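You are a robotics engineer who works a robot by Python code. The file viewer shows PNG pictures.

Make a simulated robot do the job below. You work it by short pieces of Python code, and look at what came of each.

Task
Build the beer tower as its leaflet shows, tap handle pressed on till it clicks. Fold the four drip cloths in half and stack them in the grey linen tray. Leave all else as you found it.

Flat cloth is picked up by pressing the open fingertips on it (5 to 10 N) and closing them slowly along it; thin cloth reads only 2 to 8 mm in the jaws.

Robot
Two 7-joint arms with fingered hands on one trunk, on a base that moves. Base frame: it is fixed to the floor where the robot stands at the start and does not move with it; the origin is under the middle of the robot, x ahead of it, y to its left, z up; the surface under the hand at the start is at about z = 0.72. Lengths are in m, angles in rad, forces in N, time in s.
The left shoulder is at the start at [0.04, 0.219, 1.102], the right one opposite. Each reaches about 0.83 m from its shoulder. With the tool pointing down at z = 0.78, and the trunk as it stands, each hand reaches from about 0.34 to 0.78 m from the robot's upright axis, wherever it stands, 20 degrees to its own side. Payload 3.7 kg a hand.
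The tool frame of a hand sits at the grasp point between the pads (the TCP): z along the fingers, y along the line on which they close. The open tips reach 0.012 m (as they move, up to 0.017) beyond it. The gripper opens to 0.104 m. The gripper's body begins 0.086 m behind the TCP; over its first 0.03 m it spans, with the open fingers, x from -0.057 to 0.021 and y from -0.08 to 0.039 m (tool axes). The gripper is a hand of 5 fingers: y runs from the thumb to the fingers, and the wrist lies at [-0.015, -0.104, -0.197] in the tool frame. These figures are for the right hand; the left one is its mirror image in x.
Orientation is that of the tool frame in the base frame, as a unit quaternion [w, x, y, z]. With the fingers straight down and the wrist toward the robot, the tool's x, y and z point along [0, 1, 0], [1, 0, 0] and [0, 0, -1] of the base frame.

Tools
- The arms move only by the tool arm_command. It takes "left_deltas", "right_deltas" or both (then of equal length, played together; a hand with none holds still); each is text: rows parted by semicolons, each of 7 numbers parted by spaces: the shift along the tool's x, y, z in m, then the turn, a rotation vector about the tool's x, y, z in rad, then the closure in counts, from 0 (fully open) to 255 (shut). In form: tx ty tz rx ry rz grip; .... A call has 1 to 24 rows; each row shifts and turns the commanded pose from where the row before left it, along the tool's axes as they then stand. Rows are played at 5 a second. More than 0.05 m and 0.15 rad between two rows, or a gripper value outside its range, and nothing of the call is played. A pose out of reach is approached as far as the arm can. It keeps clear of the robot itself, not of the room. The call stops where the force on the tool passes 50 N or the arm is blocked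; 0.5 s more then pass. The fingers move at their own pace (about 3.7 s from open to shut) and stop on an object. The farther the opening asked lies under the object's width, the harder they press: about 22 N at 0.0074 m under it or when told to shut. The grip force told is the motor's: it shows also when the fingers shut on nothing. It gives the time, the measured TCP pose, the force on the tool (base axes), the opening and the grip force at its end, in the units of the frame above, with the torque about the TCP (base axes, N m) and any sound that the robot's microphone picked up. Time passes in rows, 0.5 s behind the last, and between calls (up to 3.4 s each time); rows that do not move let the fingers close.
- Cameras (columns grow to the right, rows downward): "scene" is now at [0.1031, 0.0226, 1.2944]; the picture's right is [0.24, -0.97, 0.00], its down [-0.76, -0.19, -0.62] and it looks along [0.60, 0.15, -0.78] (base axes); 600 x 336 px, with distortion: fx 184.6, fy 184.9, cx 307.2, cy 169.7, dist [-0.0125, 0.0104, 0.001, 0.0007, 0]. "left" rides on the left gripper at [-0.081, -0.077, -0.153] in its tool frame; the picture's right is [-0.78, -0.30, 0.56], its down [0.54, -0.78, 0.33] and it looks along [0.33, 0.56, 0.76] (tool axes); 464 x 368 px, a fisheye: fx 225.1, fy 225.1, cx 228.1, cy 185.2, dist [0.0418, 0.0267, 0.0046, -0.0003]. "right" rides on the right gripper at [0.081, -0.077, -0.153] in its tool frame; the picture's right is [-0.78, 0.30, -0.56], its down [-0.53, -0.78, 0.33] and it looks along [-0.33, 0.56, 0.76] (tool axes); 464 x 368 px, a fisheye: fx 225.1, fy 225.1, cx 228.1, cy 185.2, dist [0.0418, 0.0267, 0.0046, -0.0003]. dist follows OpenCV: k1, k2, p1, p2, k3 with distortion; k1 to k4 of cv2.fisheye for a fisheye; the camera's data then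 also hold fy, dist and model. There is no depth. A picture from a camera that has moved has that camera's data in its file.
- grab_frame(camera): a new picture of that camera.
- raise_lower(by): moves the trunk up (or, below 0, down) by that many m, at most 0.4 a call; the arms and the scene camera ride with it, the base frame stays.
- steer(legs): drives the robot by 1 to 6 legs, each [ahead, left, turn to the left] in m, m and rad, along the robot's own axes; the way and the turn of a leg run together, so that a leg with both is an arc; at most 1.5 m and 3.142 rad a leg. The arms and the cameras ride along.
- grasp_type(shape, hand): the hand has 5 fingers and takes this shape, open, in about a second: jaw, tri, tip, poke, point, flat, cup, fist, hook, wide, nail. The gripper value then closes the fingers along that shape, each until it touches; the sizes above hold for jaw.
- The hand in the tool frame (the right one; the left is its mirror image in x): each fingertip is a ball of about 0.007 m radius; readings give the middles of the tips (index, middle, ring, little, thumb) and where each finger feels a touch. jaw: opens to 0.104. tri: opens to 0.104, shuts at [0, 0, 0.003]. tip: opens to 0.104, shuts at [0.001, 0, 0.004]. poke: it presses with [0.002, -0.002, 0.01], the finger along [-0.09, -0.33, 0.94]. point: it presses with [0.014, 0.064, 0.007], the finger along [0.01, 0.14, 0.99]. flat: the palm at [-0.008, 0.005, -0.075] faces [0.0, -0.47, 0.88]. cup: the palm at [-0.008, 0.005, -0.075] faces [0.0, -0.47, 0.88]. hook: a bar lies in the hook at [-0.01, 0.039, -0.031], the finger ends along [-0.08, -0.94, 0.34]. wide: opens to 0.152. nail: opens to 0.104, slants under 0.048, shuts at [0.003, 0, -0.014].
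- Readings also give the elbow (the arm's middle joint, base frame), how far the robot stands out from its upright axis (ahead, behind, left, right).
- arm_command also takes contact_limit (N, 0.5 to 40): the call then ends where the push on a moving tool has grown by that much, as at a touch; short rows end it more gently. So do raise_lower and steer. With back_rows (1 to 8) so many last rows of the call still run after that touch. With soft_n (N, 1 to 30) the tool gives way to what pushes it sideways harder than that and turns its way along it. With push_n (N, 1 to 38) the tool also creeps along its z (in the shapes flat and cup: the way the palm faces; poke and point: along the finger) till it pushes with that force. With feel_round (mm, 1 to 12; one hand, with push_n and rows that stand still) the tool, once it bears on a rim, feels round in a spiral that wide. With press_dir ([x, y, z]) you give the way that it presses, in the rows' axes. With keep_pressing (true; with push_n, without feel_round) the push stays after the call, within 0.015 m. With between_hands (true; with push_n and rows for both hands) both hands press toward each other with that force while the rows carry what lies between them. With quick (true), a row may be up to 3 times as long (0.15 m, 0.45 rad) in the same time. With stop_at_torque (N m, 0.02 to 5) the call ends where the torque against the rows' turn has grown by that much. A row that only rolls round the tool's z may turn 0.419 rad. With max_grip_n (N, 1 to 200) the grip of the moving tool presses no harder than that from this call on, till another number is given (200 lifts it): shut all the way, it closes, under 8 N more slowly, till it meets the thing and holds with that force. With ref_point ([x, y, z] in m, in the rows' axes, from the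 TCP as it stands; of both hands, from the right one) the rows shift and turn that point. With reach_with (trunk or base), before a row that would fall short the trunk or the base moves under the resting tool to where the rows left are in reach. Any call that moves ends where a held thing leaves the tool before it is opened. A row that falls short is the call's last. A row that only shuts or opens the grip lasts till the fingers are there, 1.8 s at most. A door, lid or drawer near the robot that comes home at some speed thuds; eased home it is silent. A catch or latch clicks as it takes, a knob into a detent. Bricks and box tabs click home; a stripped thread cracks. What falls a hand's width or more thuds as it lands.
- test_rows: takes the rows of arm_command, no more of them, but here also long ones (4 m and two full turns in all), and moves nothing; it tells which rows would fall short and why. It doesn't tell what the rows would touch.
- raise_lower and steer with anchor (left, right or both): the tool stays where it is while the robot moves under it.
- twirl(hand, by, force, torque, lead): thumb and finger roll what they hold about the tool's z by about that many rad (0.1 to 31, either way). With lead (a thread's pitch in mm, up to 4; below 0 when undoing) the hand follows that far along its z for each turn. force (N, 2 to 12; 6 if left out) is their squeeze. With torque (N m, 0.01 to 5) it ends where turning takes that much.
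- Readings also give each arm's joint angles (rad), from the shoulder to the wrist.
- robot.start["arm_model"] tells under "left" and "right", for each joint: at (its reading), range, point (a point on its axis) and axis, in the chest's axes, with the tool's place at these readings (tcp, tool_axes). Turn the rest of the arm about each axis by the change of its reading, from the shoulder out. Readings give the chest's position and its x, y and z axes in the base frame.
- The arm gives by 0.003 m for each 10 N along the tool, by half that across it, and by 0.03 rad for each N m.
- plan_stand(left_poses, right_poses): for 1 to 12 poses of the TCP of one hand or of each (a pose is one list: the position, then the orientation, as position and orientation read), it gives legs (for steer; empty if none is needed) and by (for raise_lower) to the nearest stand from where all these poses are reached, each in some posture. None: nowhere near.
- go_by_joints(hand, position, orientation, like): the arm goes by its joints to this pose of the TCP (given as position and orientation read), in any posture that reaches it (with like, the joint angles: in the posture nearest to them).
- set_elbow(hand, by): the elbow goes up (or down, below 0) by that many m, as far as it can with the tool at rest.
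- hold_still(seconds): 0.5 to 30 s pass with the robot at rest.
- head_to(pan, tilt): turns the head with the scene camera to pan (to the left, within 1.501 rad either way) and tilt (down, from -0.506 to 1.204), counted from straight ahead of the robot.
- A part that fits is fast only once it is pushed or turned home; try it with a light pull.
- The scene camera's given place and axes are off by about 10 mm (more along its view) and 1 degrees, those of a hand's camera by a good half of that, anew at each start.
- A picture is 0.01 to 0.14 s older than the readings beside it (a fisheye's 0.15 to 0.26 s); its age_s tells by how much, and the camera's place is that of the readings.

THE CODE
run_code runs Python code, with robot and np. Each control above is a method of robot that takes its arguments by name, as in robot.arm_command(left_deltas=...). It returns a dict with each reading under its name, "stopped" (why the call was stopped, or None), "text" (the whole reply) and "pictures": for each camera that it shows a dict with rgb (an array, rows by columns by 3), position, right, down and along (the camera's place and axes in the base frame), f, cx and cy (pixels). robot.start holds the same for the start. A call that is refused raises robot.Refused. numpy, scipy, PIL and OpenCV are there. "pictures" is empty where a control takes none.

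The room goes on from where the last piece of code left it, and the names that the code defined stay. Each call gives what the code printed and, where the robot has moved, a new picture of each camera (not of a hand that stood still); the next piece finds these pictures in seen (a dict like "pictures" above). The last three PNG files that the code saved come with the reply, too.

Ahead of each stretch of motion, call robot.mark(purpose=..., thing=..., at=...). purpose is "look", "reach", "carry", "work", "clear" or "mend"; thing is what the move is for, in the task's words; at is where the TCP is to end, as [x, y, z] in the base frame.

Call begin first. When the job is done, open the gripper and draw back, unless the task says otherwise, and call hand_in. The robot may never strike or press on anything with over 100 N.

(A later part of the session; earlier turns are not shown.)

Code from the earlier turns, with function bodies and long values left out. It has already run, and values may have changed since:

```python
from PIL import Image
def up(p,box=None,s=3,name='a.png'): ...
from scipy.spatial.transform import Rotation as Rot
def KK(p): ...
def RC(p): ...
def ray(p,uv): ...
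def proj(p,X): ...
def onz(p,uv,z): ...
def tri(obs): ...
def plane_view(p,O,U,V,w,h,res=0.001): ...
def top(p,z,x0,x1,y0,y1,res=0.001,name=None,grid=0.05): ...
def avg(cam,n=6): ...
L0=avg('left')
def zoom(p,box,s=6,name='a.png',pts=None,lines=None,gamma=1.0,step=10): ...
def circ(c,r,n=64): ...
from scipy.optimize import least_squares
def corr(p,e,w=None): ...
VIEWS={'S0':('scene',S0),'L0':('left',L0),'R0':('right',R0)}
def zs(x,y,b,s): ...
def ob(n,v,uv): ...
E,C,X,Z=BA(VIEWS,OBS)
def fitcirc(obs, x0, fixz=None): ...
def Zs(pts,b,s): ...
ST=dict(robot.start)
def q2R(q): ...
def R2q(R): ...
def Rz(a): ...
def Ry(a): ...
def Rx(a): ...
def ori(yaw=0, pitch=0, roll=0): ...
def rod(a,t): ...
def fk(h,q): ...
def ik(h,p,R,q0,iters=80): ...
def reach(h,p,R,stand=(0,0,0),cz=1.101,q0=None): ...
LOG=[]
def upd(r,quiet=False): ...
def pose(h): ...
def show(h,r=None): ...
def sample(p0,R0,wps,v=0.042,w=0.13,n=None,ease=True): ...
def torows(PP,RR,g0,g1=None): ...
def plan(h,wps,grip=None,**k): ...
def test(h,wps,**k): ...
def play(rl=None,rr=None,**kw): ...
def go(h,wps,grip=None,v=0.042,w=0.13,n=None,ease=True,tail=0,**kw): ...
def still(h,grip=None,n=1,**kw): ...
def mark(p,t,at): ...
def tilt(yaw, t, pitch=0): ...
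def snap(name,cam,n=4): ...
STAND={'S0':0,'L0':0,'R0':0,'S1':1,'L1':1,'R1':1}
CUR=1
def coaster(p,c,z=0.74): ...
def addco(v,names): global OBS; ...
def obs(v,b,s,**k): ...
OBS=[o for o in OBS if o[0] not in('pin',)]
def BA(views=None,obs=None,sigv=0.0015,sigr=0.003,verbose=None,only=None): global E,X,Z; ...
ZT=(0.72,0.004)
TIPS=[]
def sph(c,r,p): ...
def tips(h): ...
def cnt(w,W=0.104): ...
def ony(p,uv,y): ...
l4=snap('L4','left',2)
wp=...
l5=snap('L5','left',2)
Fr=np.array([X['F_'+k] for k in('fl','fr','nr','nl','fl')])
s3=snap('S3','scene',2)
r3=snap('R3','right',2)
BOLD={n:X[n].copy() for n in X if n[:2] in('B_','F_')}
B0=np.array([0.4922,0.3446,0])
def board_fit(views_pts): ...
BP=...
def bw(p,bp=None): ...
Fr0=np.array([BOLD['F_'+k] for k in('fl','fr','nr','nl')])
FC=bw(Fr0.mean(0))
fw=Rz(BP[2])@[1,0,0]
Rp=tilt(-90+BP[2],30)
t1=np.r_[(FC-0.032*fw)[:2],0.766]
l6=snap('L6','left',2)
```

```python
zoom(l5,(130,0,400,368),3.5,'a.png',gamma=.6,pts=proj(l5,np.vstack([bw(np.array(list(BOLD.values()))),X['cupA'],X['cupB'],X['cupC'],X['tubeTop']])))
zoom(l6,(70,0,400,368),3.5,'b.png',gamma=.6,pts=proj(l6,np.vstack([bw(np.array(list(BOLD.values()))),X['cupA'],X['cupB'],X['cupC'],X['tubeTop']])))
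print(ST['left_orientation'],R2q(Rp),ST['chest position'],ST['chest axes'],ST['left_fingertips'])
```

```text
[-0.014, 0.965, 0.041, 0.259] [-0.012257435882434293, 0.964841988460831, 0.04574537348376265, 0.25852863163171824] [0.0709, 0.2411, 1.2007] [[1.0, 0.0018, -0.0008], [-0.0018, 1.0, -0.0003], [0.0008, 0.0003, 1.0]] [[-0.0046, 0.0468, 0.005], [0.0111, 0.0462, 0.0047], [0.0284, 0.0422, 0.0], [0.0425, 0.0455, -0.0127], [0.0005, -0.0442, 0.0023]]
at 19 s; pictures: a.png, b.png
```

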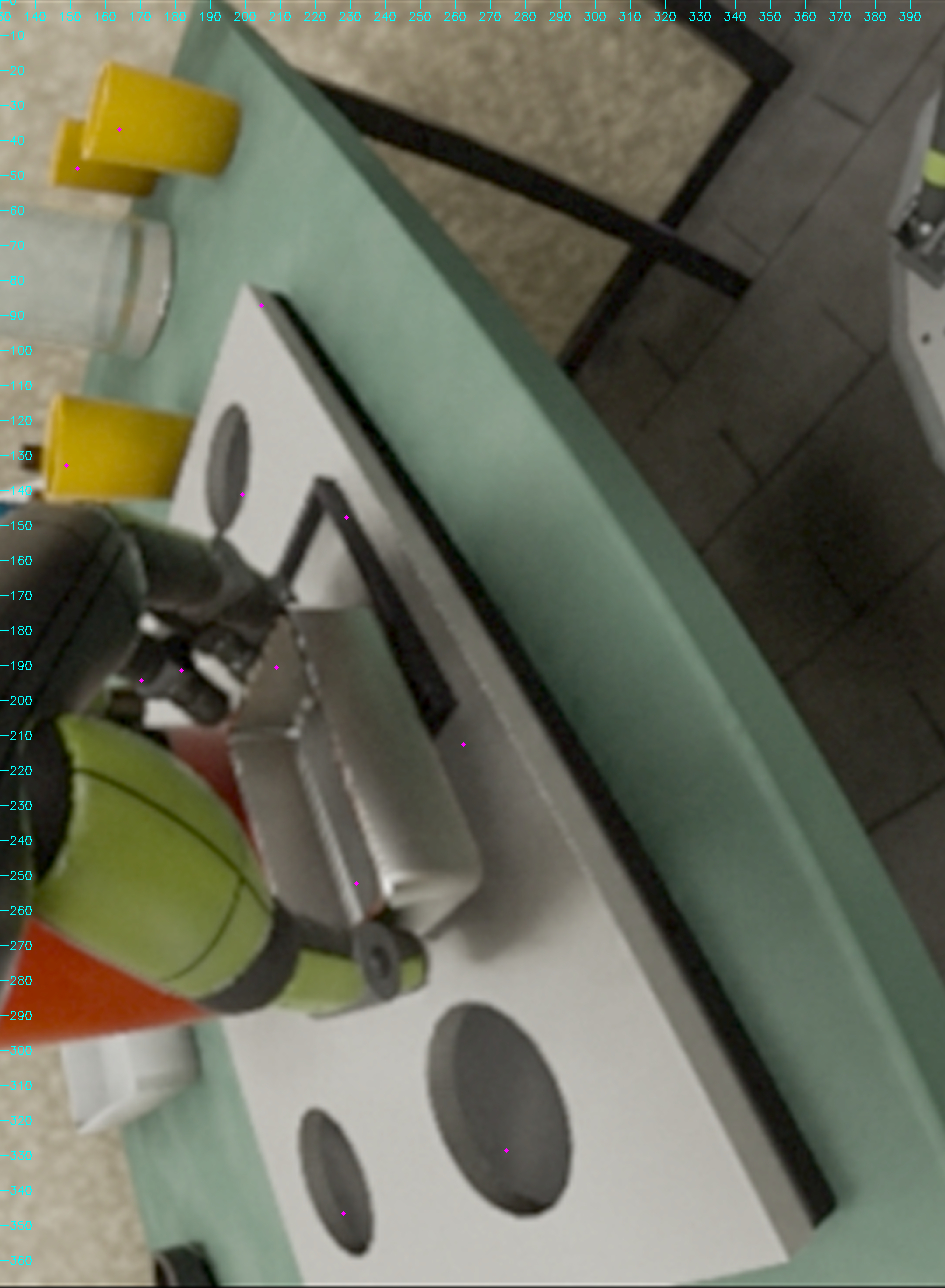

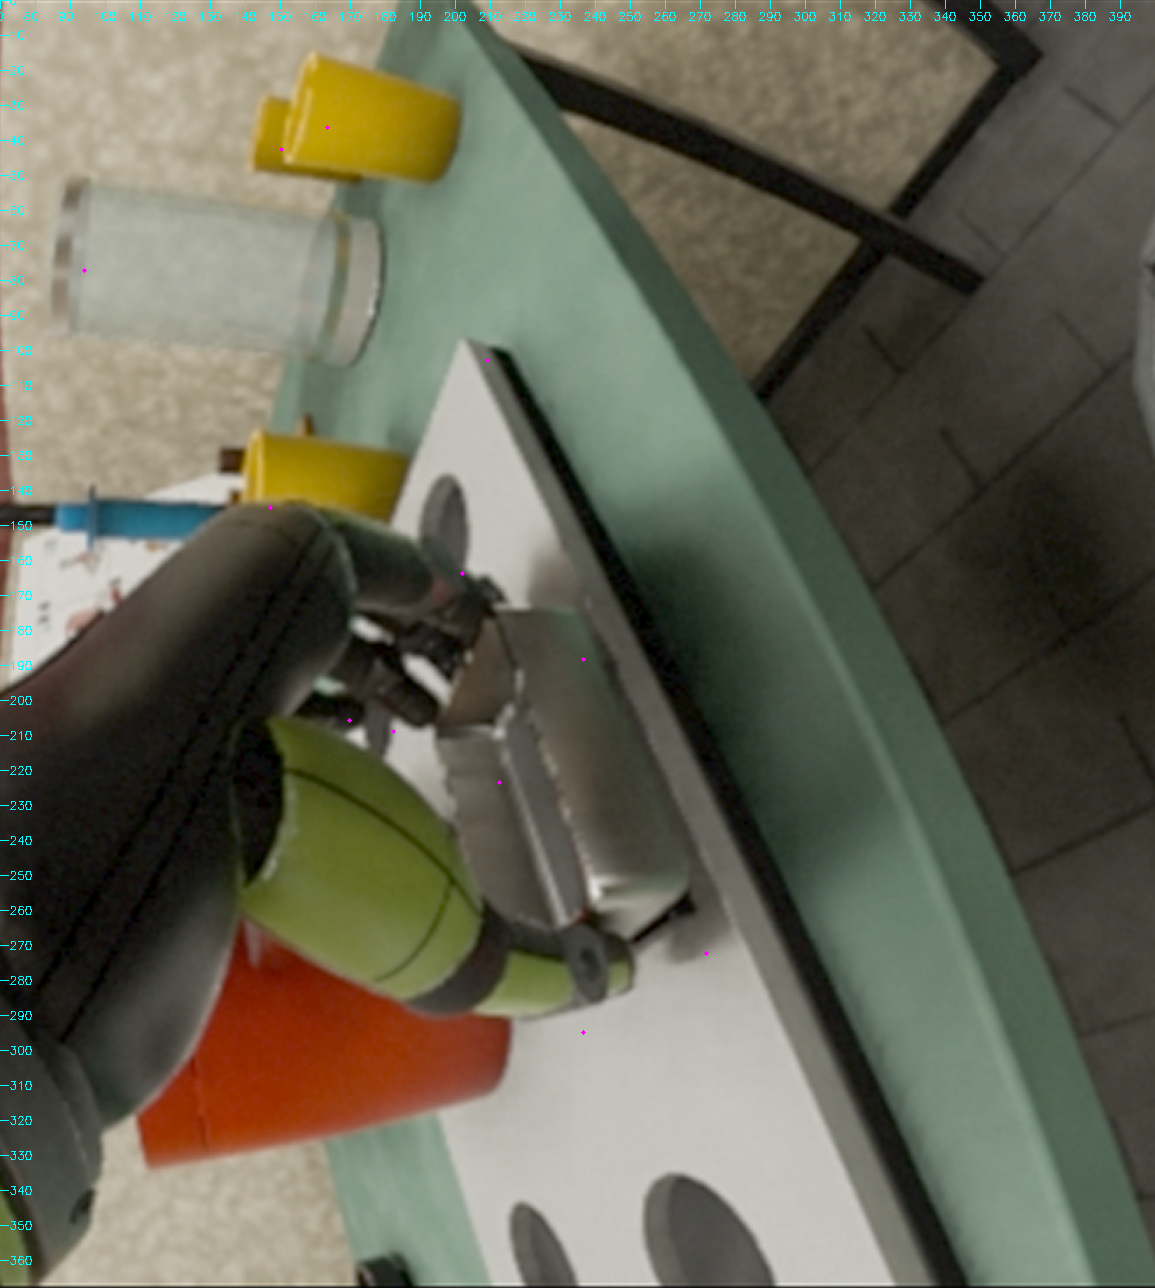

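```python
CAMP={'left':np.array([-.081,-.077,-.153]),'right':np.array([.081,-.077,-.153])}
def twists(h,st):
    P,R,pts,ax=fk(h,st[h+'_joint angles']);Rc=np.array(st['chest axes']).T
    return pts@Rc.T+st['chest position'],ax@Rc.T
VST={}
def findst(v):
    h,p=VIEWS[v]
    L=[robot.start]+[l for l in LOG if h+'_position' in l]
    d=[np.linalg.norm(np.array(l[h+'_position'])+q2R(l[h+'_orientation'])@CAMP[h]-p['position']) for l in L]
    return L[int(np.argmin(d))],min(d)
for v in VIEWS:
    if VIEWS[v][0]!='scene': VST[v],d=findst(v);print(v,round(d,4),end='; ')
def snap(name,cam,n=3):
    p=avg(cam,n);VIEWS[name]=(cam,p);STAND[name]=CUR;VST[name]=dict(ST);C[name]=camfix(name,E,DQ,np.zeros(6));return C[name]
DQ={'left':np.zeros(7),'right':np.zeros(7)};TW={}
def armerr(h,st,dq,x):
    pts,ax=twists(h,st);return (np.cross(ax,x-pts)*dq[:,None]).sum(0),ax.T@dq
def camfix(v,E,DQ,w):
    h,p=VIEWS[v]
    if h!='scene':
        if v not in TW:
            pts,ax=twists(h,VST[v]);TW[v]=np.r_[np.cross(ax,p['position']-pts).T,ax.T]
        w=w+TW[v]@DQ[h]
    return corr(p,E[h],w)
def BA(sigv=0.001,sigr=0.002,only=None,sq=0.006,nf=20):
    global E,X,Z,DQ,WW
    views=VIEWS;cnt_={}
    for n,v,uv in OBS: cnt_[n]=cnt_.get(n,0)+1
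    names=[n for n in cnt_ if cnt_[n]>1]
    obs=[o for o in OBS if o[0] in names]
    X0=np.array([X[n] if n in X else tri([(C[v],uv) for m,v,uv in obs if m==n])[0] for n in names])
    cams=['scene','left','right'];vs=[v for v in views if any(o[1]==v for o in obs)];nv=len(vs);ns=CUR+1
    def un(x):
        E={c:x[6*i:6*i+6] for i,c in enumerate(cams)};D={'left':x[18:25],'right':x[25:32]};W={v:x[32+6*i:38+6*i] for i,v in enumerate(vs)};k=32+6*nv
        return E,D,W,x[k:k+3],x[k+3:k+3+3*ns].reshape(-1,3),x[k+3+3*ns:].reshape(-1,3)
    def cam(v,E,D,W,Sd):
        q=camfix(v,E,D,W.get(v,np.zeros(6)));s=Sd[STAND[v]];R=rod([0,0,1],s[2])
        q['position']=R@q['position']+[s[0],s[1],0]
        for k in('right','down','along'): q[k]=R@q[k]
        return q
    byv={v:([names.index(n) for n,vv,uv in obs if vv==v],np.array([uv for n,vv,uv in obs if vv==v]),np.array([[0.25 if '_c_' in n else 0.5] for n,vv,uv in obs if vv==v])) for v in vs}
    zi=[(i,'TBF'.index(n[0])) for i,n in enumerate(names) if n[1]=='_' and n[0] in 'TBF']
    def f(x):
        E,D,W,Z,Sd,X=un(x);r=[]
        for v in vs: r+=list(((proj(cam(v,E,D,W,Sd),X[byv[v][0]])-byv[v][1])/byv[v][2]).ravel())
        for c in cams: r+=list(E[c]/(np.array([.006,.006,.01,.01,.01,.01])*(1 if c=='scene' else 0.7)))
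        for h in D: r+=list(D[h]/sq)
        for v in vs: r+=list(W[v]/np.array([sigv]*3+[sigr]*3)*(2 if views[v][0]=='scene' else 1))
        for i in range(ns): r+=list(Sd[i]/(1e-5 if i==CUR else 0.005))
        for i,k in zi: r.append((X[i,2]-Z[k])/0.0007)
        r.append((Z[0]-ZT[0])/ZT[1]);r.append((Z[1]-.73)/.05);r.append((Z[2]-.73)/.05)
        for c,pt,uv,Rc,pc in TIPS: r+=list((proj(corr(dict(L0,position=pc,right=Rc[:,0],down=Rc[:,1],along=Rc[:,2]),E[c]),pt)[0]-uv)/1.0)
        return np.array(r)
    x0=np.r_[np.concatenate([E[c] for c in cams]),DQ['left'],DQ['right'],np.zeros(6*nv),Z,np.zeros(3*ns),X0.ravel()]
    s=least_squares(f,x0,loss='soft_l1',f_scale=2,x_scale=0.01,max_nfev=nf)
    E,DQ,WW,Z,Sd,XX=un(s.x);X=dict(zip(names,XX))
    for v in views: C[v]=cam(v,E,DQ,WW,Sd)
    print('cost',round(s.cost,1),'Z',Z,'stands',Sd.tolist() and Sd.round(4).tolist());[print(c,E[c]) for c in cams];print(DQ)
    for v in vs:
        if STAND[v]==CUR: print(v,WW[v])
    for n in names:
        if only is None or any(n.startswith(o) for o in only): print(n,X[n],[(v,round(float(np.linalg.norm(proj(C[v],X[n])[0]-uv)),1)) for m,v,uv in obs if m==n])
for v,ns in dict(S3=dict(fl=(.536,.445),fr=(.558,.187),nr=(.449,.177)),R3=dict(fr=(.558,.187),nr=(.449,.177)),L5=dict(nl=(.4265,.425),fl=(.536,.433),nr=(.455,.152))).items():
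    for n,g in ns.items(): ob('B_2_c_'+n,v,coaster(C[v],g,.7385)[0])
ob('B_2_c_nr','L6',zs(444,526,(70,0),3.5))
def tv(v,x,y): return proj(C[v],[x,y,.7385])[0]
def tpx(u,v): return 0.66-v*.0005,0.56-u*.0005
for v,n,q in [('S3','fl',(118,125)),('S3','fr',(835,63)),('S3','nr',(878,543)),('R3','fr',(834,67)),('R3','nr',(874,545))]: ob('B_2_'+n,v,tv(v,*tpx(*q)))
obs('L5',(130,0),3.5,B_2_nr=(244,284),B_2_nl=(790,1261),cupB=(96,110),cupA=(53,447),T_NR=(208,-8))
obs('L6',(70,0),3.5,B_2_nr=(466,338),cupB=(298,108),tubeTop=(60,255),cupC=(259,133),coreTop=(57,519))
OBS=[o for o in OBS if o[0]!='T_NR']
ob('B_fl','L2',(350.6,222.8));ob('T_w_fr','L2',(338.5,320.4));ob('trayFL','L2',(174,95))
ob('T_w_fr','L3',zs(783,436,(180,150),4));ob('B_fl','L3',(382,95))
BA(only=['B_2','cup','tube','core','B_fl','T_w_fr'])
for v in ['L2','L3','L5','L6']:
    st=VST[v];print(v,*armerr('left',st,DQ['left'],np.array(st['left_position'])))
```

```text
L0 0.0013; R0 0.0015; L1 0.0011; R1 0.0011; L2 0.0012; L3 0.0011; L4 0.0011; L5 0.0013; R3 0.0014; L6 0.0013; cost 94.5 Z [0.7192 0.7379 0.742 ] stands [[-0.0005, -0.0014, 0.0023], [0.0, 0.0, -0.0]]
scene [ 0.0067 -0.0007 -0.0192 -0.0093 -0.0021  0.0054]
left [ 0.0012  0.0001 -0.0009 -0.0017  0.0063  0.0087]
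right [ 0.0058 -0.0004  0.0029 -0.0049  0.0007 -0.0054]
{'left': array([-0.001 ,  0.0049,  0.0067, -0.0085,  0.0008, -0.0061, -0.0024]), 'right': array([ 0.0027,  0.0006, -0.0009, -0.0007,  0.0008, -0.0021, -0.0023])}
S1 [-0.0001  0.      0.      0.0002  0.0002  0.0001]
L1 [ 0.0002  0.     -0.0003 -0.0005  0.0007  0.001 ]
R1 [-0.0004  0.0006  0.0003  0.0011  0.0005 -0.0004]
L2 [-0.0001 -0.0005 -0.0003 -0.0001  0.0005 -0.0001]
L3 [ 0.0004 -0.0002 -0.0007 -0.0003 -0.      0.0002]
L5 [-0.0007 -0.0004  0.     -0.0005  0.0005  0.001 ]
S3 [-0.     -0.0002 -0.0001 -0.0005  0.0001 -0.0003]
R3 [ 0.0004 -0.0007 -0.0001 -0.0014 -0.0008  0.0004]
L6 [ 0.0006  0.003   0.0006  0.0023 -0.0013 -0.0003]
B_fl [0.6105 0.5255 0.7382] [('S0', 0.1), ('L0', 0.2), ('S1', 0.2), ('L1', 0.6), ('L2', 0.2), ('L3', 0.2)]
T_w_fr [0.6053 0.6206 0.7192] [('S0', 0.1), ('L0', 0.5), ('S1', 0.3), ('L1', 0.5), ('L2', 0.1), ('L3', 0.2)]
cupA [0.5166 0.0806 0.7959] [('S0', 0.2), ('L0', 0.4), ('R0', 0.4), ('S1', 0.3), ('R1', 1.0), ('L5', 0.6)]
cupD [0.9661 0.69   0.7934] [('S0', 0.3), ('L0', 0.5), ('S1', 0.4), ('R1', 0.3), ('L1', 0.2)]
cupB [ 0.3727 -0.0525  0.7959] [('S0', 0.5), ('R0', 0.2), ('L5', 0.8), ('L6', 0.6)]
cupC [ 0.456  -0.2247  0.7939] [('S0', 0.3), ('R0', 0.2), ('L6', 0.0)]
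tubeTop [ 0.5047 -0.1002  0.9124] [('S0', 0.8), ('R0', 0.1), ('L6', 0.4)]
coreTop [ 0.7375 -0.0948  0.9143] [('S0', 0.3), ('R0', 0.2), ('L6', 0.4)]
B_2_c_fl [0.5331 0.4426 0.7379] [('S3', 0.3), ('L5', 0.1)]
B_2_c_fr [0.5574 0.1851 0.7378] [('S3', 0.1), ('R3', 0.0)]
B_2_c_nr [0.4477 0.1751 0.7378] [('S3', 0.1), ('R3', 0.2), ('L5', 1.7), ('L6', 4.2)]
B_2_fr [0.6269 0.1401 0.7379] [('S3', 0.2), ('R3', 0.1)]
B_2_nr [0.3872 0.1193 0.7378] [('S3', 0.4), ('R3', 0.2), ('L5', 0.8), ('L6', 1.4)]
L2 [-0.001   0.008  -0.0015] [0.006  0.0084 0.0131]
L3 [-0.0021  0.0076 -0.0013] [0.0035 0.0084 0.0119]
L5 [ 0.0022  0.0066 -0.0034] [0.0162 0.0031 0.0073]
L6 [ 0.0016  0.0064 -0.0042] [0.0169 0.0051 0.0069]
at 19 s; pictures: none, as the robot has not moved
```

```python
def toolcam(v):
    h,p=VIEWS[v];st=VST[v];q=corr(p,E[h]);P=np.array(st[h+'_position']);R=q2R(st[h+'_orientation'])
    q['position']=R.T@(q['position']-P)
    for k in('right','down','along'): q[k]=R.T@q[k]
    return q
t4=toolcam('L4');print(t4['position'])
Rl=Ry(30)  # tool -> level frame (x fwd, y closing, z down)
for nm,uv,y in [('near top R',(257,133),.041),('far top R',(143,355),.041),('near top L',(440,632),-.039),('near bot R',(385,135),.041),('near bot L',(590,615),-.039)]:
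    print(nm,Rl@ony(t4,zs(*uv,(170,150),6),y))
t6=toolcam('L6')
for nm,uv,y in [('near top R',(308,272),.041),('far top R',(222,448),.041),('near top L',(452,668),-.039),('near bot R',(425,270),.041),('near bot L',(588,660),-.039)]:
    print(nm,Rl@ony(t6,zs(*uv,(150,120),5),y))
l5=C['L5'];l6=C['L6']
top(l5,0.738,0.35,0.48,0.2,0.4,0.0002,'a.png',grid=0.02)
zoom(l5,(200,125,275,220),10,'b.png',gamma=.5)
```

```text
[-0.0825 -0.077  -0.1526]
near top R [-0.0218  0.041  -0.0074]
far top R [ 0.0349  0.041  -0.0074]
near top L [-0.0339 -0.039  -0.0152]
near bot R [-0.0226  0.041   0.0134]
near bot L [-0.0298 -0.039   0.0076]
near top R [-0.0186  0.041  -0.0072]
far top R [ 0.0359  0.041  -0.0063]
near top L [-0.0376 -0.039  -0.0192]
near bot R [-0.0203  0.041   0.0155]
near bot L [-0.0307 -0.039   0.0063]
at 19 s; pictures: a.png, b.png
```

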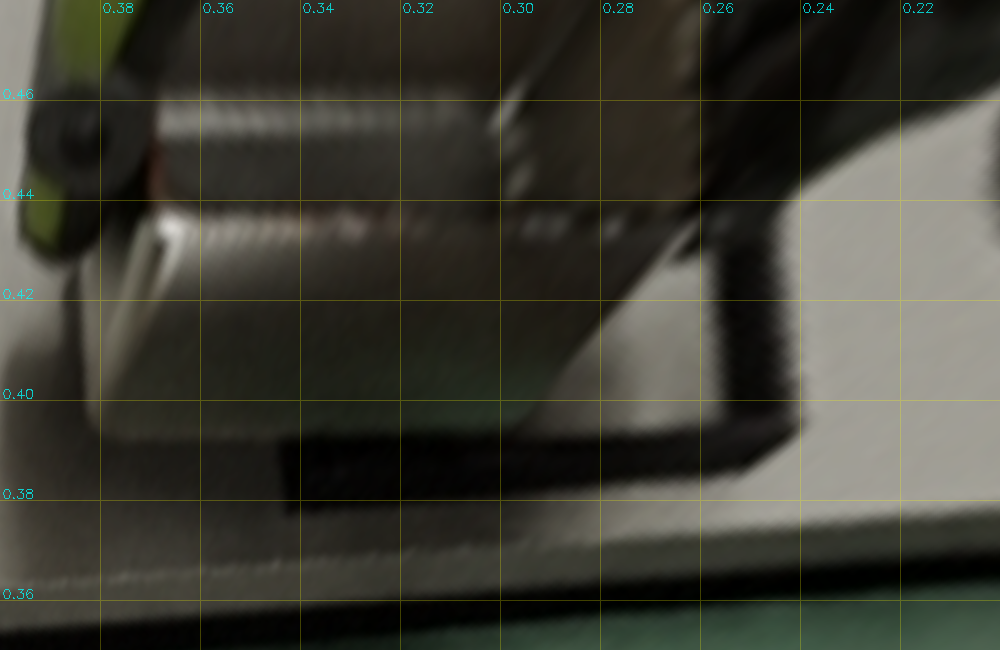

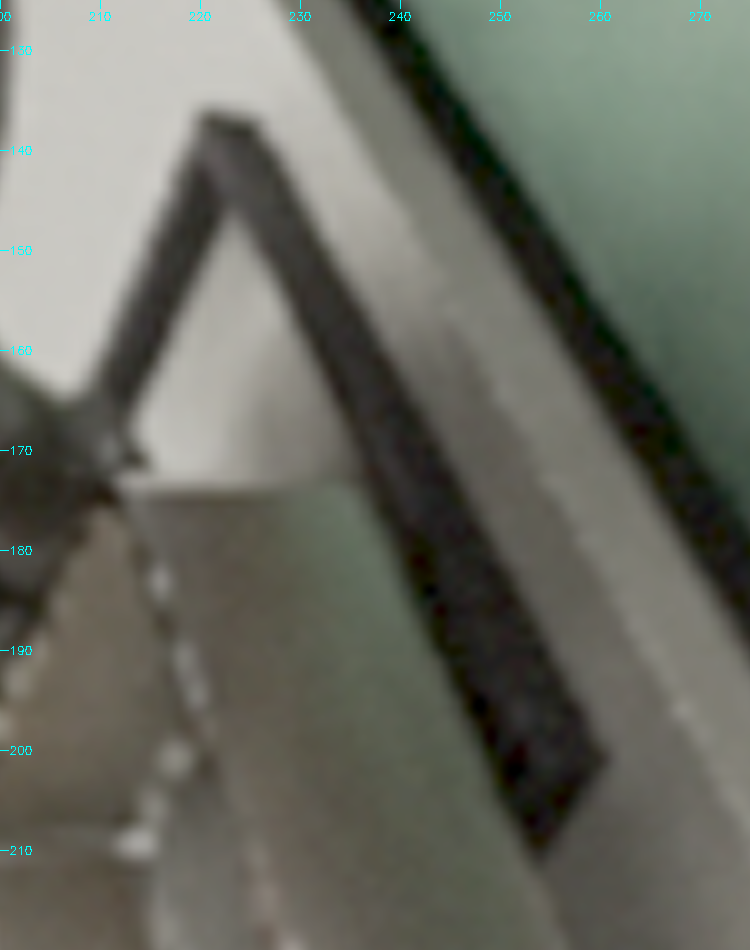

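```python
def truepose(h,v=None,st=None):
    st=st or (VST[v] if v else ST);P=np.array(st[h+'_position']);R=q2R(st[h+'_orientation'])
    if v and v in C:
        t=toolcam(v);Rt=RC(C[v])@RC(t).T;return C[v]['position']-Rt@t['position'],Rt
    d,w=armerr(h,st,DQ[h],P);return P+d,Rot.from_rotvec(w).as_matrix()@R
print(onz(l6,(268.8,259.4),.738),onz(l5,[(260.7,201),(225.5,137.5)],.738))
for v in('L4','L5','L6'):
    P_,R_=truepose('left',v) if v!='L4' else truepose('left',None,VST['L4'])
    box=np.array([[x,y,z] for z in(.0145,) for x,y in[(-.0225,.041),(.0365,.041),(.0365,-.039),(-.0225,-.039)]])
    print(v,P_,P_-VST[v]['left_position']);print(P_+box@Rl@R_.T)
BP=board_fit([(C['S3'],'fl',(.536,.445)),(C['S3'],'fr',(.558,.187)),(C['S3'],'nr',(.449,.177)),(C['R3'],'fr',(.558,.187)),(C['R3'],'nr',(.449,.177))]);print(bw(Fr0))
```

```text
[0.3811 0.3447 0.738 ] [[0.3777 0.3426 0.738 ]
 [0.3861 0.2517 0.738 ]]
L4 [0.7138 0.6341 0.7339] [-0.0026  0.0074 -0.0015]
[[0.7298 0.5903 0.7188]
 [0.7685 0.6349 0.7187]
 [0.7081 0.6873 0.7199]
 [0.6694 0.6428 0.72  ]]
L5 [0.3994 0.3518 0.7665] [ 0.0015  0.0064 -0.0033]
[[0.3775 0.3104 0.7519]
 [0.4365 0.3114 0.7519]
 [0.4352 0.3914 0.752 ]
 [0.3762 0.3904 0.752 ]]
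L6 [0.3865 0.3082 0.7653] [ 0.0023  0.0096 -0.0036]
[[0.3679 0.2656 0.7498]
 [0.4266 0.2711 0.7498]
 [0.4192 0.3507 0.7518]
 [0.3604 0.3453 0.7519]]
board [0.4904 0.3086] 5.749915575476618 [[0.0, -0.0006], [0.0004, 0.0001], [0.0, 0.0002], [-0.0003, 0.0005], [-0.0001, -0.0001]]
[[0.446  0.3483 0.7422]
 [0.4543 0.2611 0.7423]
 [0.3865 0.2551 0.7421]
 [0.3783 0.3417 0.7422]]
at 19 s; pictures: none, as the robot has not moved
```

```python
p,R=pose('left')
Rp=Rot.from_rotvec([-0.02,0,-0.007]).as_matrix()@tilt(-90+5.6,30)
tg=p+[0.0255,-0.0065,0.0035]
mark('carry','drip tray',tg-[0,0,.012])
r=go('left',[(p+[0.001,0,0.006],Rp),(tg+[0,0,.002],Rp)],v=0.01,tail=2,contact_limit=6)
l7=snap('L7','left',2)
def traybox(P_,R_,z): return P_+np.array([[x,y,z] for x,y in[(-.0225,.041),(.0365,.041),(.0365,-.039),(-.0225,-.039),(-.0225,.041)]])@Rl@R_.T
zoom(l7,(180,140,320,320),6,'a.png',gamma=.5,lines=[bw(Fr0[[0,1,2,3,0]])+[0,0,.003],traybox(*truepose('left','L7'),.0145)])
top(l7,0.738,0.35,0.48,0.2,0.4,0.0002,'b.png',grid=0.02)
print(traybox(*truepose('left','L7'),.0145))
```

```text
left p [0.4103 0.2939 0.7705] F [0.2, -0.3, -0.5] T [0.04, 0.02, 0.0] open 0.0805 gf 11.7 elbow [0.1319, 0.6221, 0.9291] q [0.031, 0.579, -0.785, 2.126, 0.417, -0.883, -0.733] t 21.9
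    left_mean force: [0.05, -0.21, -0.59]
    left_touch: [[-0.0071, 0.0421, -0.0142], [0.0115, 0.0421, 0.0041], -, -, [-0.0002, -0.0385, 0.0026]]
    right_mean force: [0.13, 0.13, 0.18]
    left joints allow a turn about the tool's z of: [4.189, -1.047]
[[0.3934 0.2574 0.7521]
 [0.4521 0.263  0.7515]
 [0.4446 0.3426 0.7515]
 [0.3858 0.3371 0.7521]
 [0.3934 0.2574 0.7521]]
at 22 s; pictures: scene, left, a.png, b.png
```

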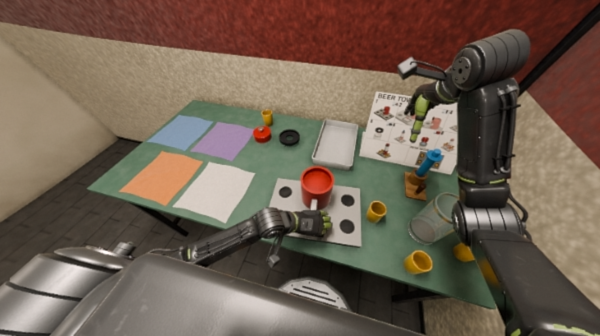

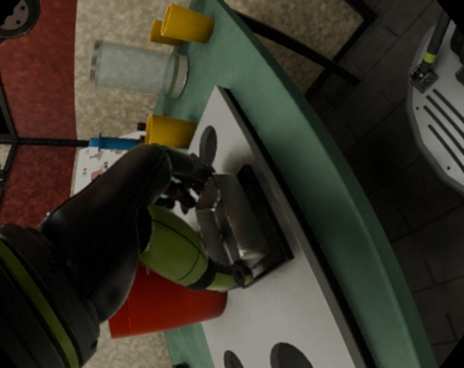

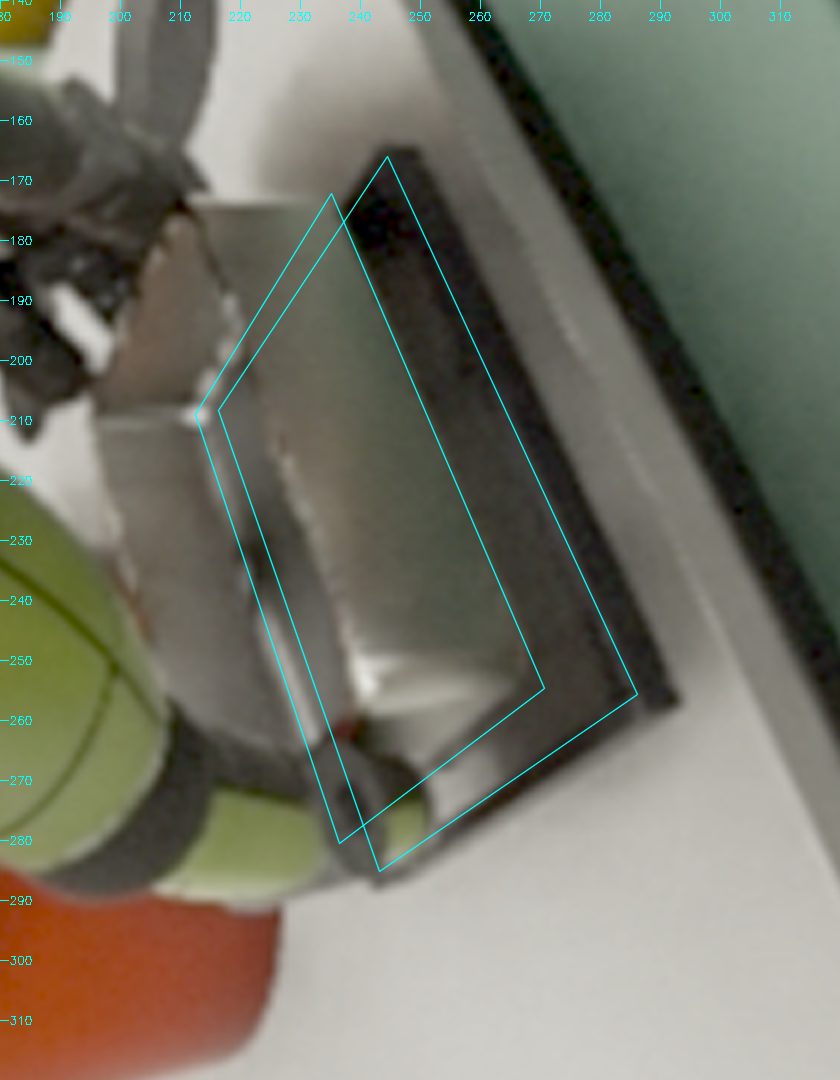

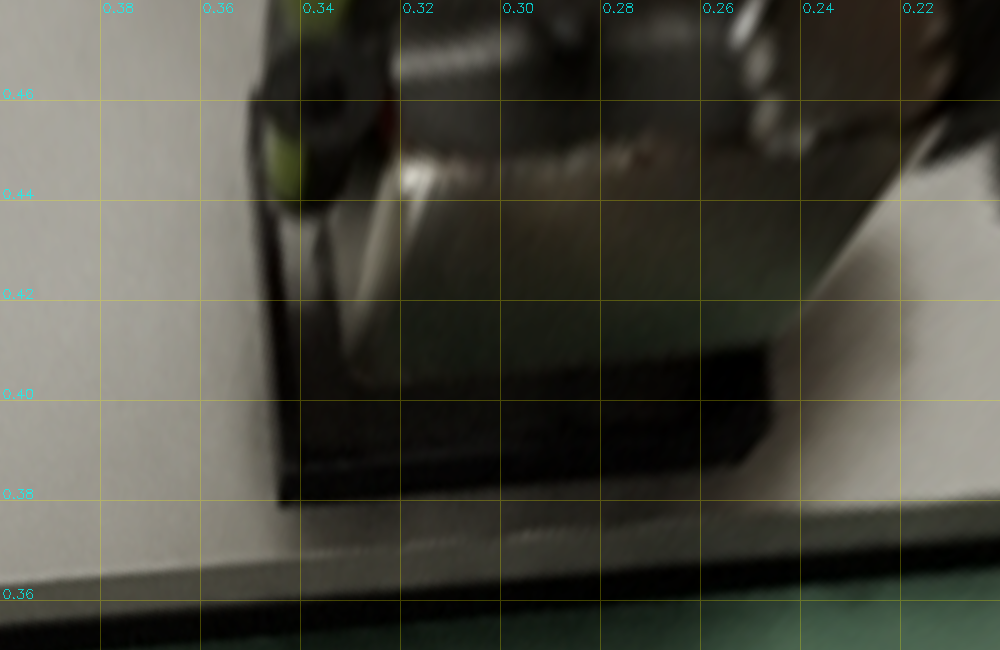

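```python
p,R=pose('left')
r=go('left',[(p+[-0.001,0.0035,-0.0005],None),(p+[-0.001,0.0035,-0.017],None)],v=0.003,contact_limit=3)
l8=snap('L8','left',2)
zoom(l8,(180,140,320,320),6,'a.png',gamma=.5,lines=[bw(Fr0[[0,1,2,3,0]])+[0,0,.003],traybox(*truepose('left','L8'),.0145)])
```

```text
STOPPED: stopped in row 5 (left hand): the force on the tool changed by as much as was asked; the commanded pose now lies on the row's line, as far along as the tool got
left p [0.4096 0.2972 0.7685] F [0.2, -0.5, 0.3] T [0.08, -0.01, 0.01] open 0.0805 gf 12.0 elbow [0.1311, 0.625, 0.93] q [0.026, 0.59, -0.784, 2.124, 0.419, -0.871, -0.735] t 23.5
    left_touch: [[-0.0065, 0.0418, -0.012], [0.011, 0.0417, 0.0037], [0.0246, 0.0419, 0.0058], -, [0.0006, -0.0381, 0.004]]
    left joints allow a turn about the tool's z of: [4.014, -1.047]
    stopped in row 5 (left hand): the force on the tool changed by as much as was asked; the commanded pose now lies on the row's line, as far along as the tool got
at 24 s; pictures: scene, left, a.png
```

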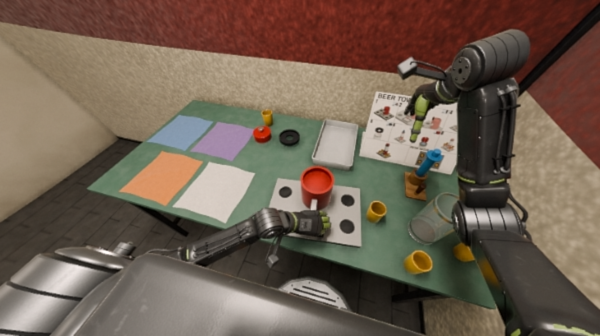

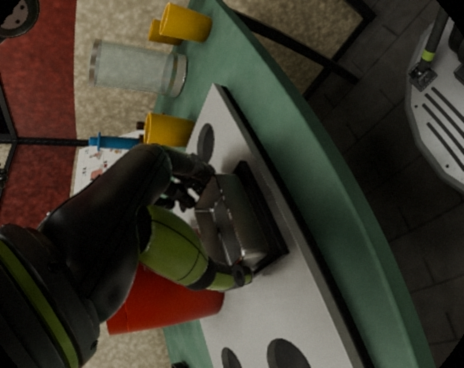

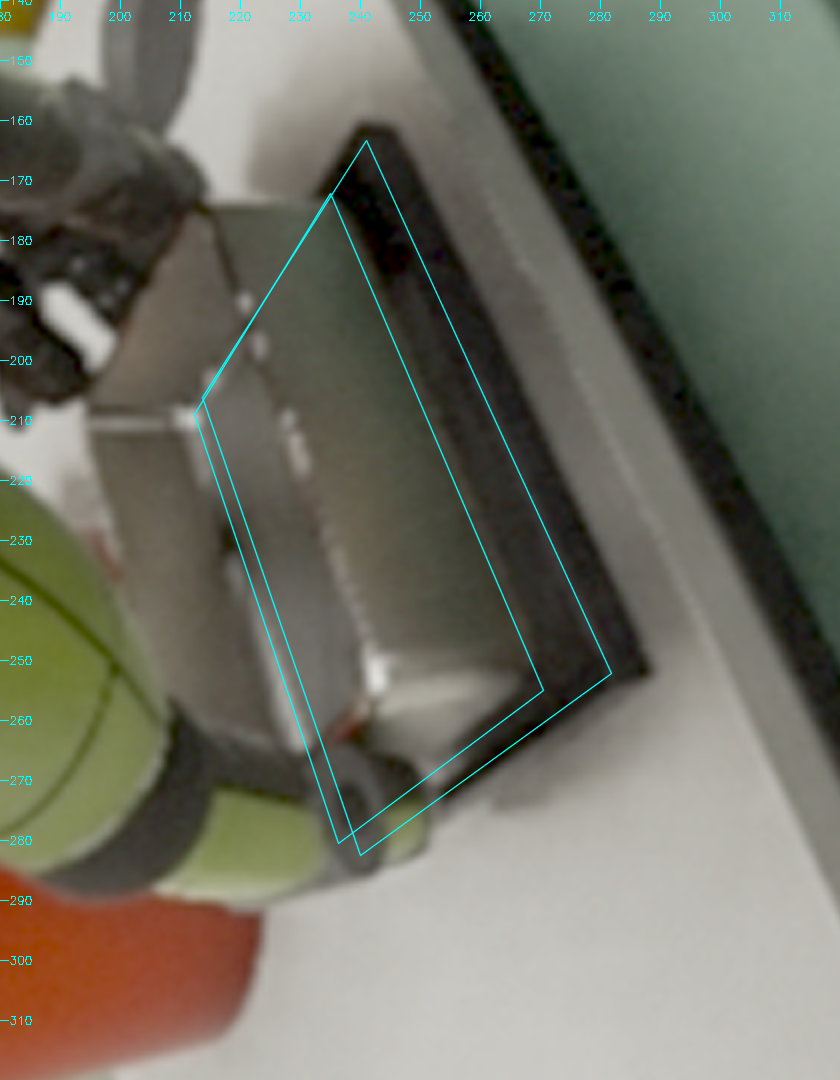

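```python
top(l8,0.7455,0.36,0.47,0.23,0.37,0.00014,'b.png',grid=0.01)
im=np.array(Image.open('b.png'));Image.fromarray((255*(im/255.)**0.55).astype(np.uint8)).save('b.png')
```

```text
at 24 s; pictures: b.png
```

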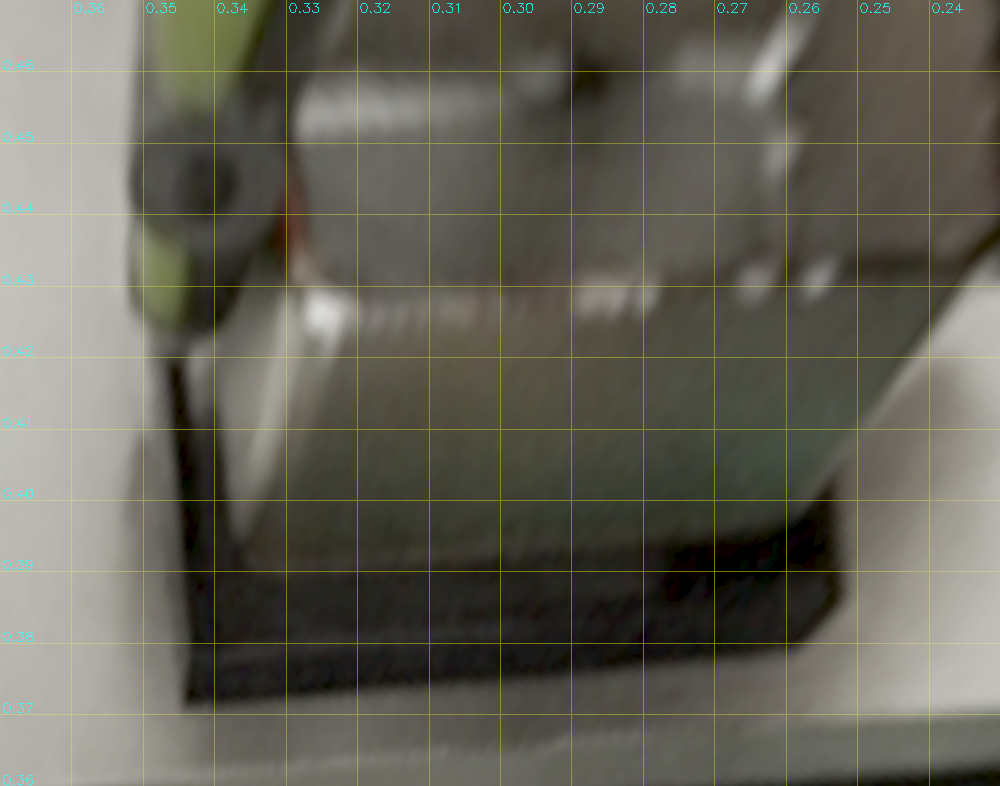

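```python
p,R=pose('left')
d=-0.0052*fw+[0,0.0005,0]
r=go('left',[(p+d+[0,0,0.0005],None),(p+d+[0,0,-0.013],None)],v=0.003,contact_limit=3)
l9=snap('L9','left',2)
zoom(l9,(180,140,320,320),6,'a.png',gamma=.5)
```

```text
STOPPED: stopped in row 8 (left hand): the force on the tool changed by as much as was asked; the commanded pose now lies on the row's line, as far along as the tool got
left p [0.4046 0.2974 0.7637] F [-0.1, 0.0, 1.2] T [-0.11, -0.04, 0.01] open 0.0808 gf 11.8 elbow [0.126, 0.6259, 0.9309] q [0.009, 0.595, -0.787, 2.121, 0.408, -0.848, -0.735] t 25.6
    left_touch: [[-0.0072, 0.0412, -0.0116], [0.0106, 0.0423, 0.0046], [0.0249, 0.0407, 0.0058], -, [-0.0006, -0.0383, 0.0041]]
    left joints allow a turn about the tool's z of: [4.014, -1.047]
    stopped in row 8 (left hand): the force on the tool changed by as much as was asked; the commanded pose now lies on the row's line, as far along as the tool got
at 26 s; pictures: scene, left, a.png
```

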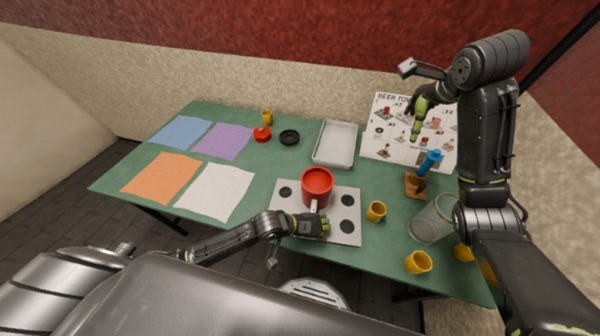

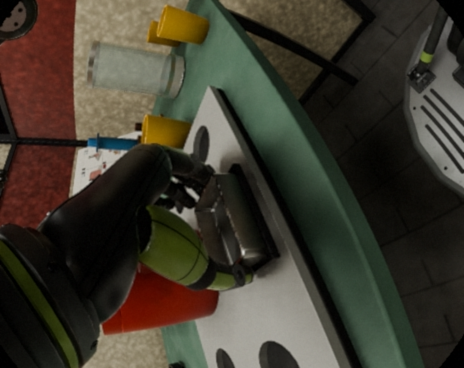

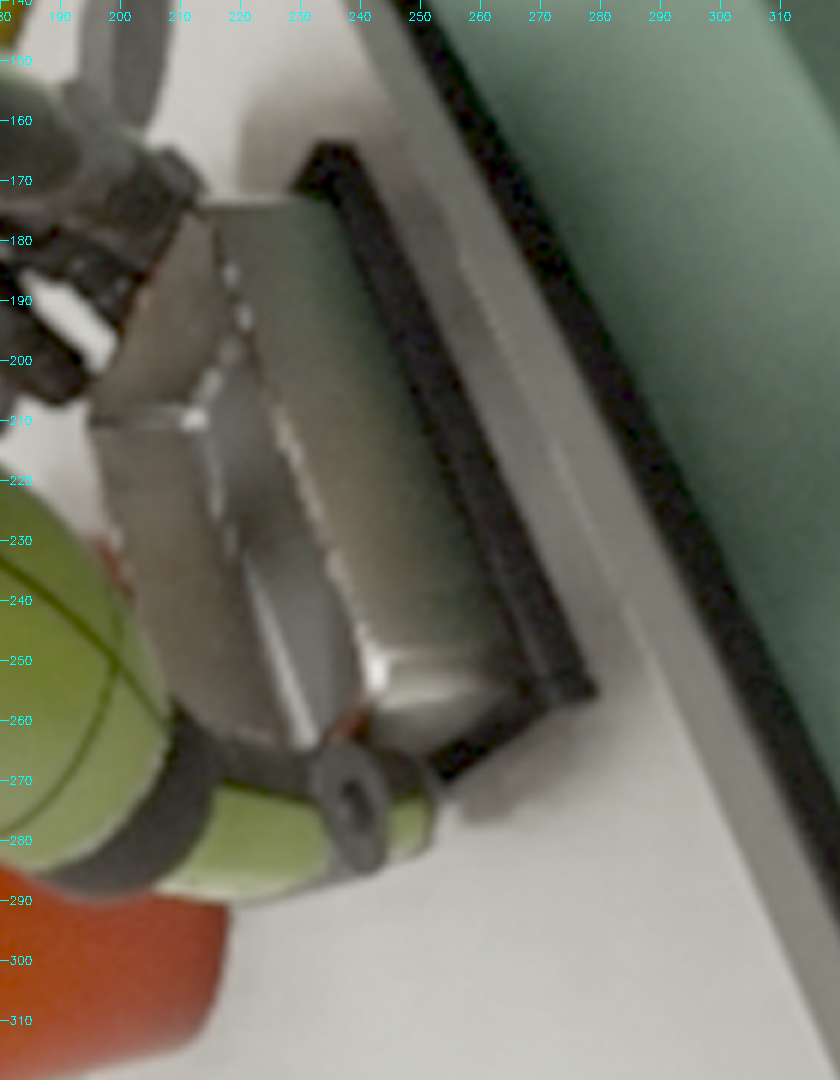

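```python
p,R=pose('left')
mark('clear','drip tray',(0.40,0.48,0.87))
r=still('left',cnt(0.098),1)
b=p-0.05*fw+[0,0,0.022]
r=go('left',[(p-0.008*fw+[0,0,0.008],None),(b,None),((0.335,0.33,0.84),tilt(-82,28)),((0.35,0.42,0.87),tilt(-70,18)),((0.40,0.48,0.87),tilt(-60,12))],grip=cnt(0.098),v=0.03)
l10=snap('L10','left',3);s4=snap('S4','scene',3)
zoom(s4,(265,160,370,255),10,'a.png',gamma=.8);zoom(l10,(130,20,400,220),5,'b.png',gamma=.7)
```

```text
left p [0.4044 0.2977 0.7633] F [0.0, 0.0, 0.0] T [0.0, -0.01, 0.0] open 0.0955 gf 0.1 elbow [0.126, 0.6259, 0.9309] q [0.009, 0.595, -0.787, 2.121, 0.407, -0.852, -0.735] t 26.9
    left_mean force: [0.09, 0.02, 0.47]
    right_mean force: [0.25, 0.06, 0.16]
    left joints allow a turn about the tool's z of: [4.014, -1.047]
left p [0.3359 0.327  0.8371] F [0.1, -0.3, -0.2] T [0.02, 0.01, 0.0] open 0.0953 gf 0.1 elbow [0.084, 0.658, 0.9539] q [-0.164, 0.717, -0.703, 2.512, 0.298, -1.073, -0.571] t 28.4
    left hand out of reach, approached as far as the arm can: row 5 (row 5: joint 4 at its end (1 is at the shoulder); short by 0.003 m and 0.0 rad)
    left joints allow a turn about the tool's z of: [4.014, -0.873]
at 28 s; pictures: scene, left, a.png, b.png
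```

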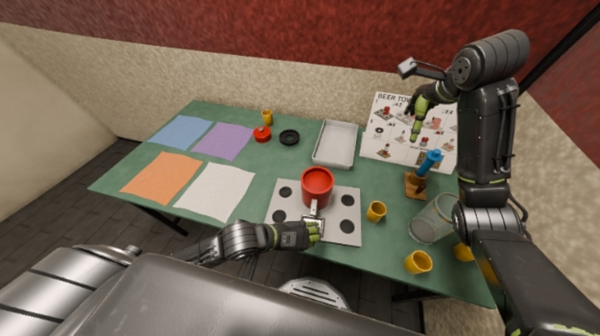

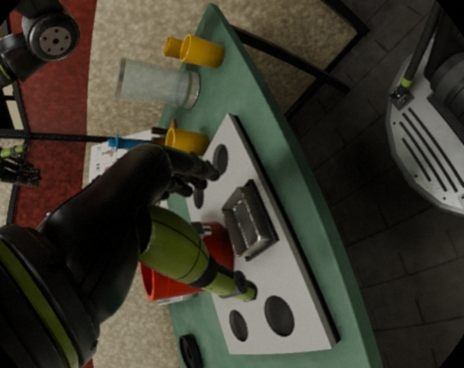

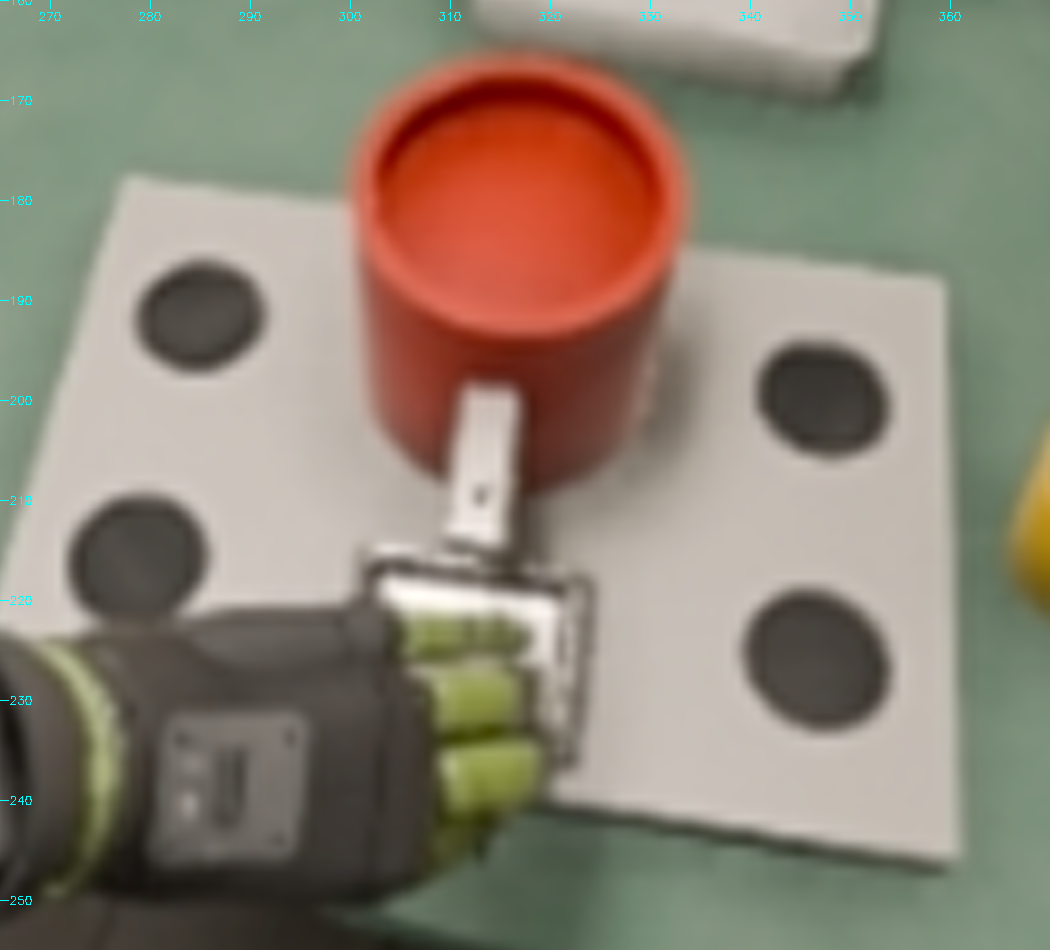

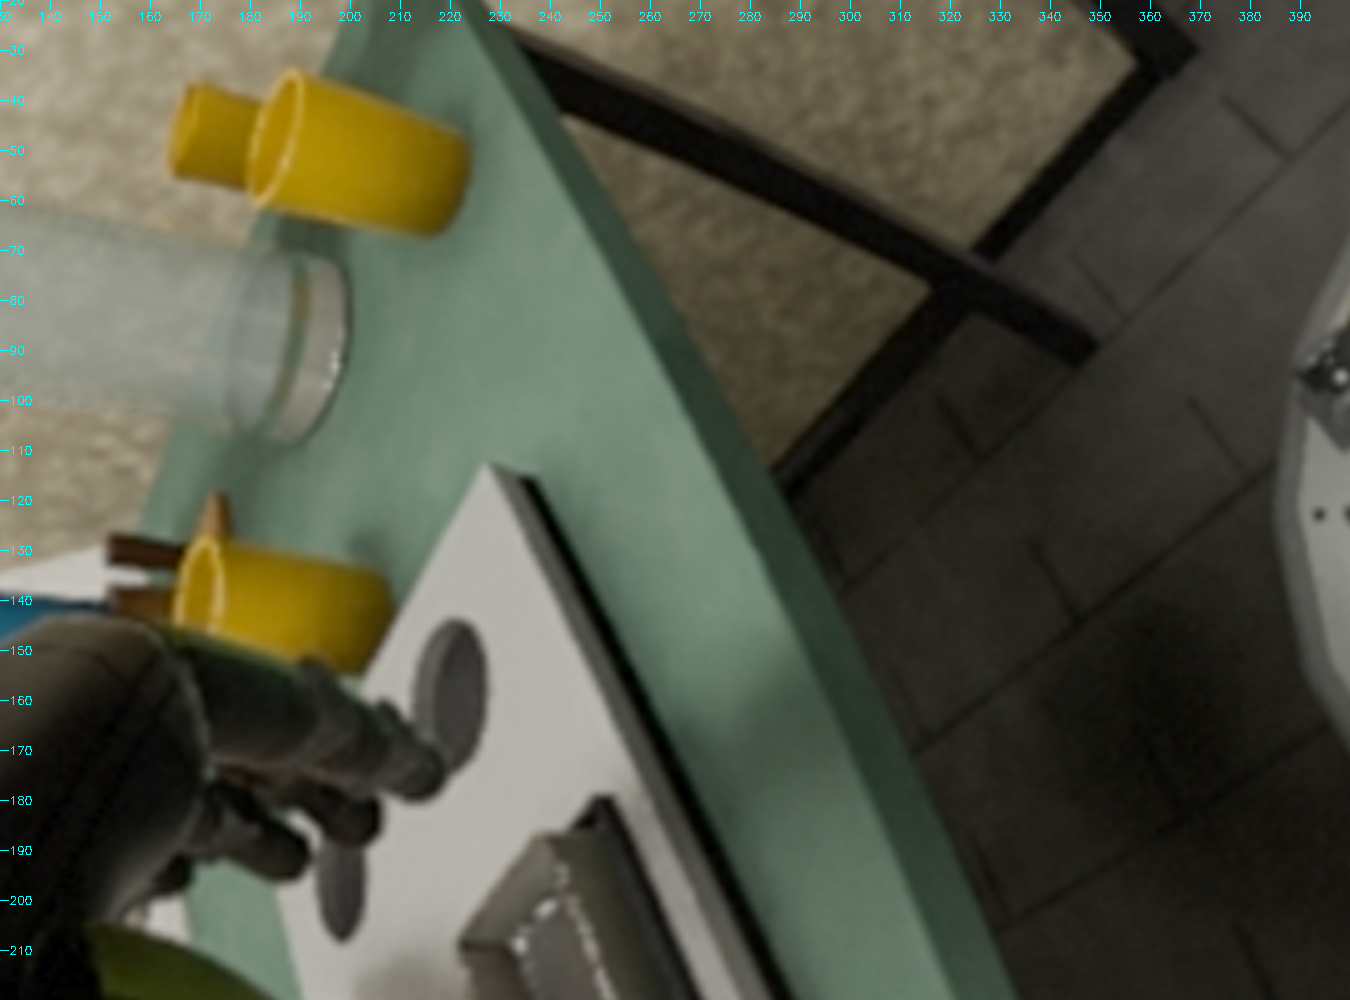

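```python
zoom(l10,(190,165,300,280),9,'a.png',gamma=.55)
im=top(l10,0.759,0.36,0.49,0.23,0.37,0.00014,'b.png',grid=0.01);Image.fromarray((255*(im/255.)**0.55).astype(np.uint8)).save('b.png')
zoom(l10,(105,100,200,170),10,'c.png',gamma=.7)
```

```text
at 28 s; pictures: a.png, b.png, c.png
```

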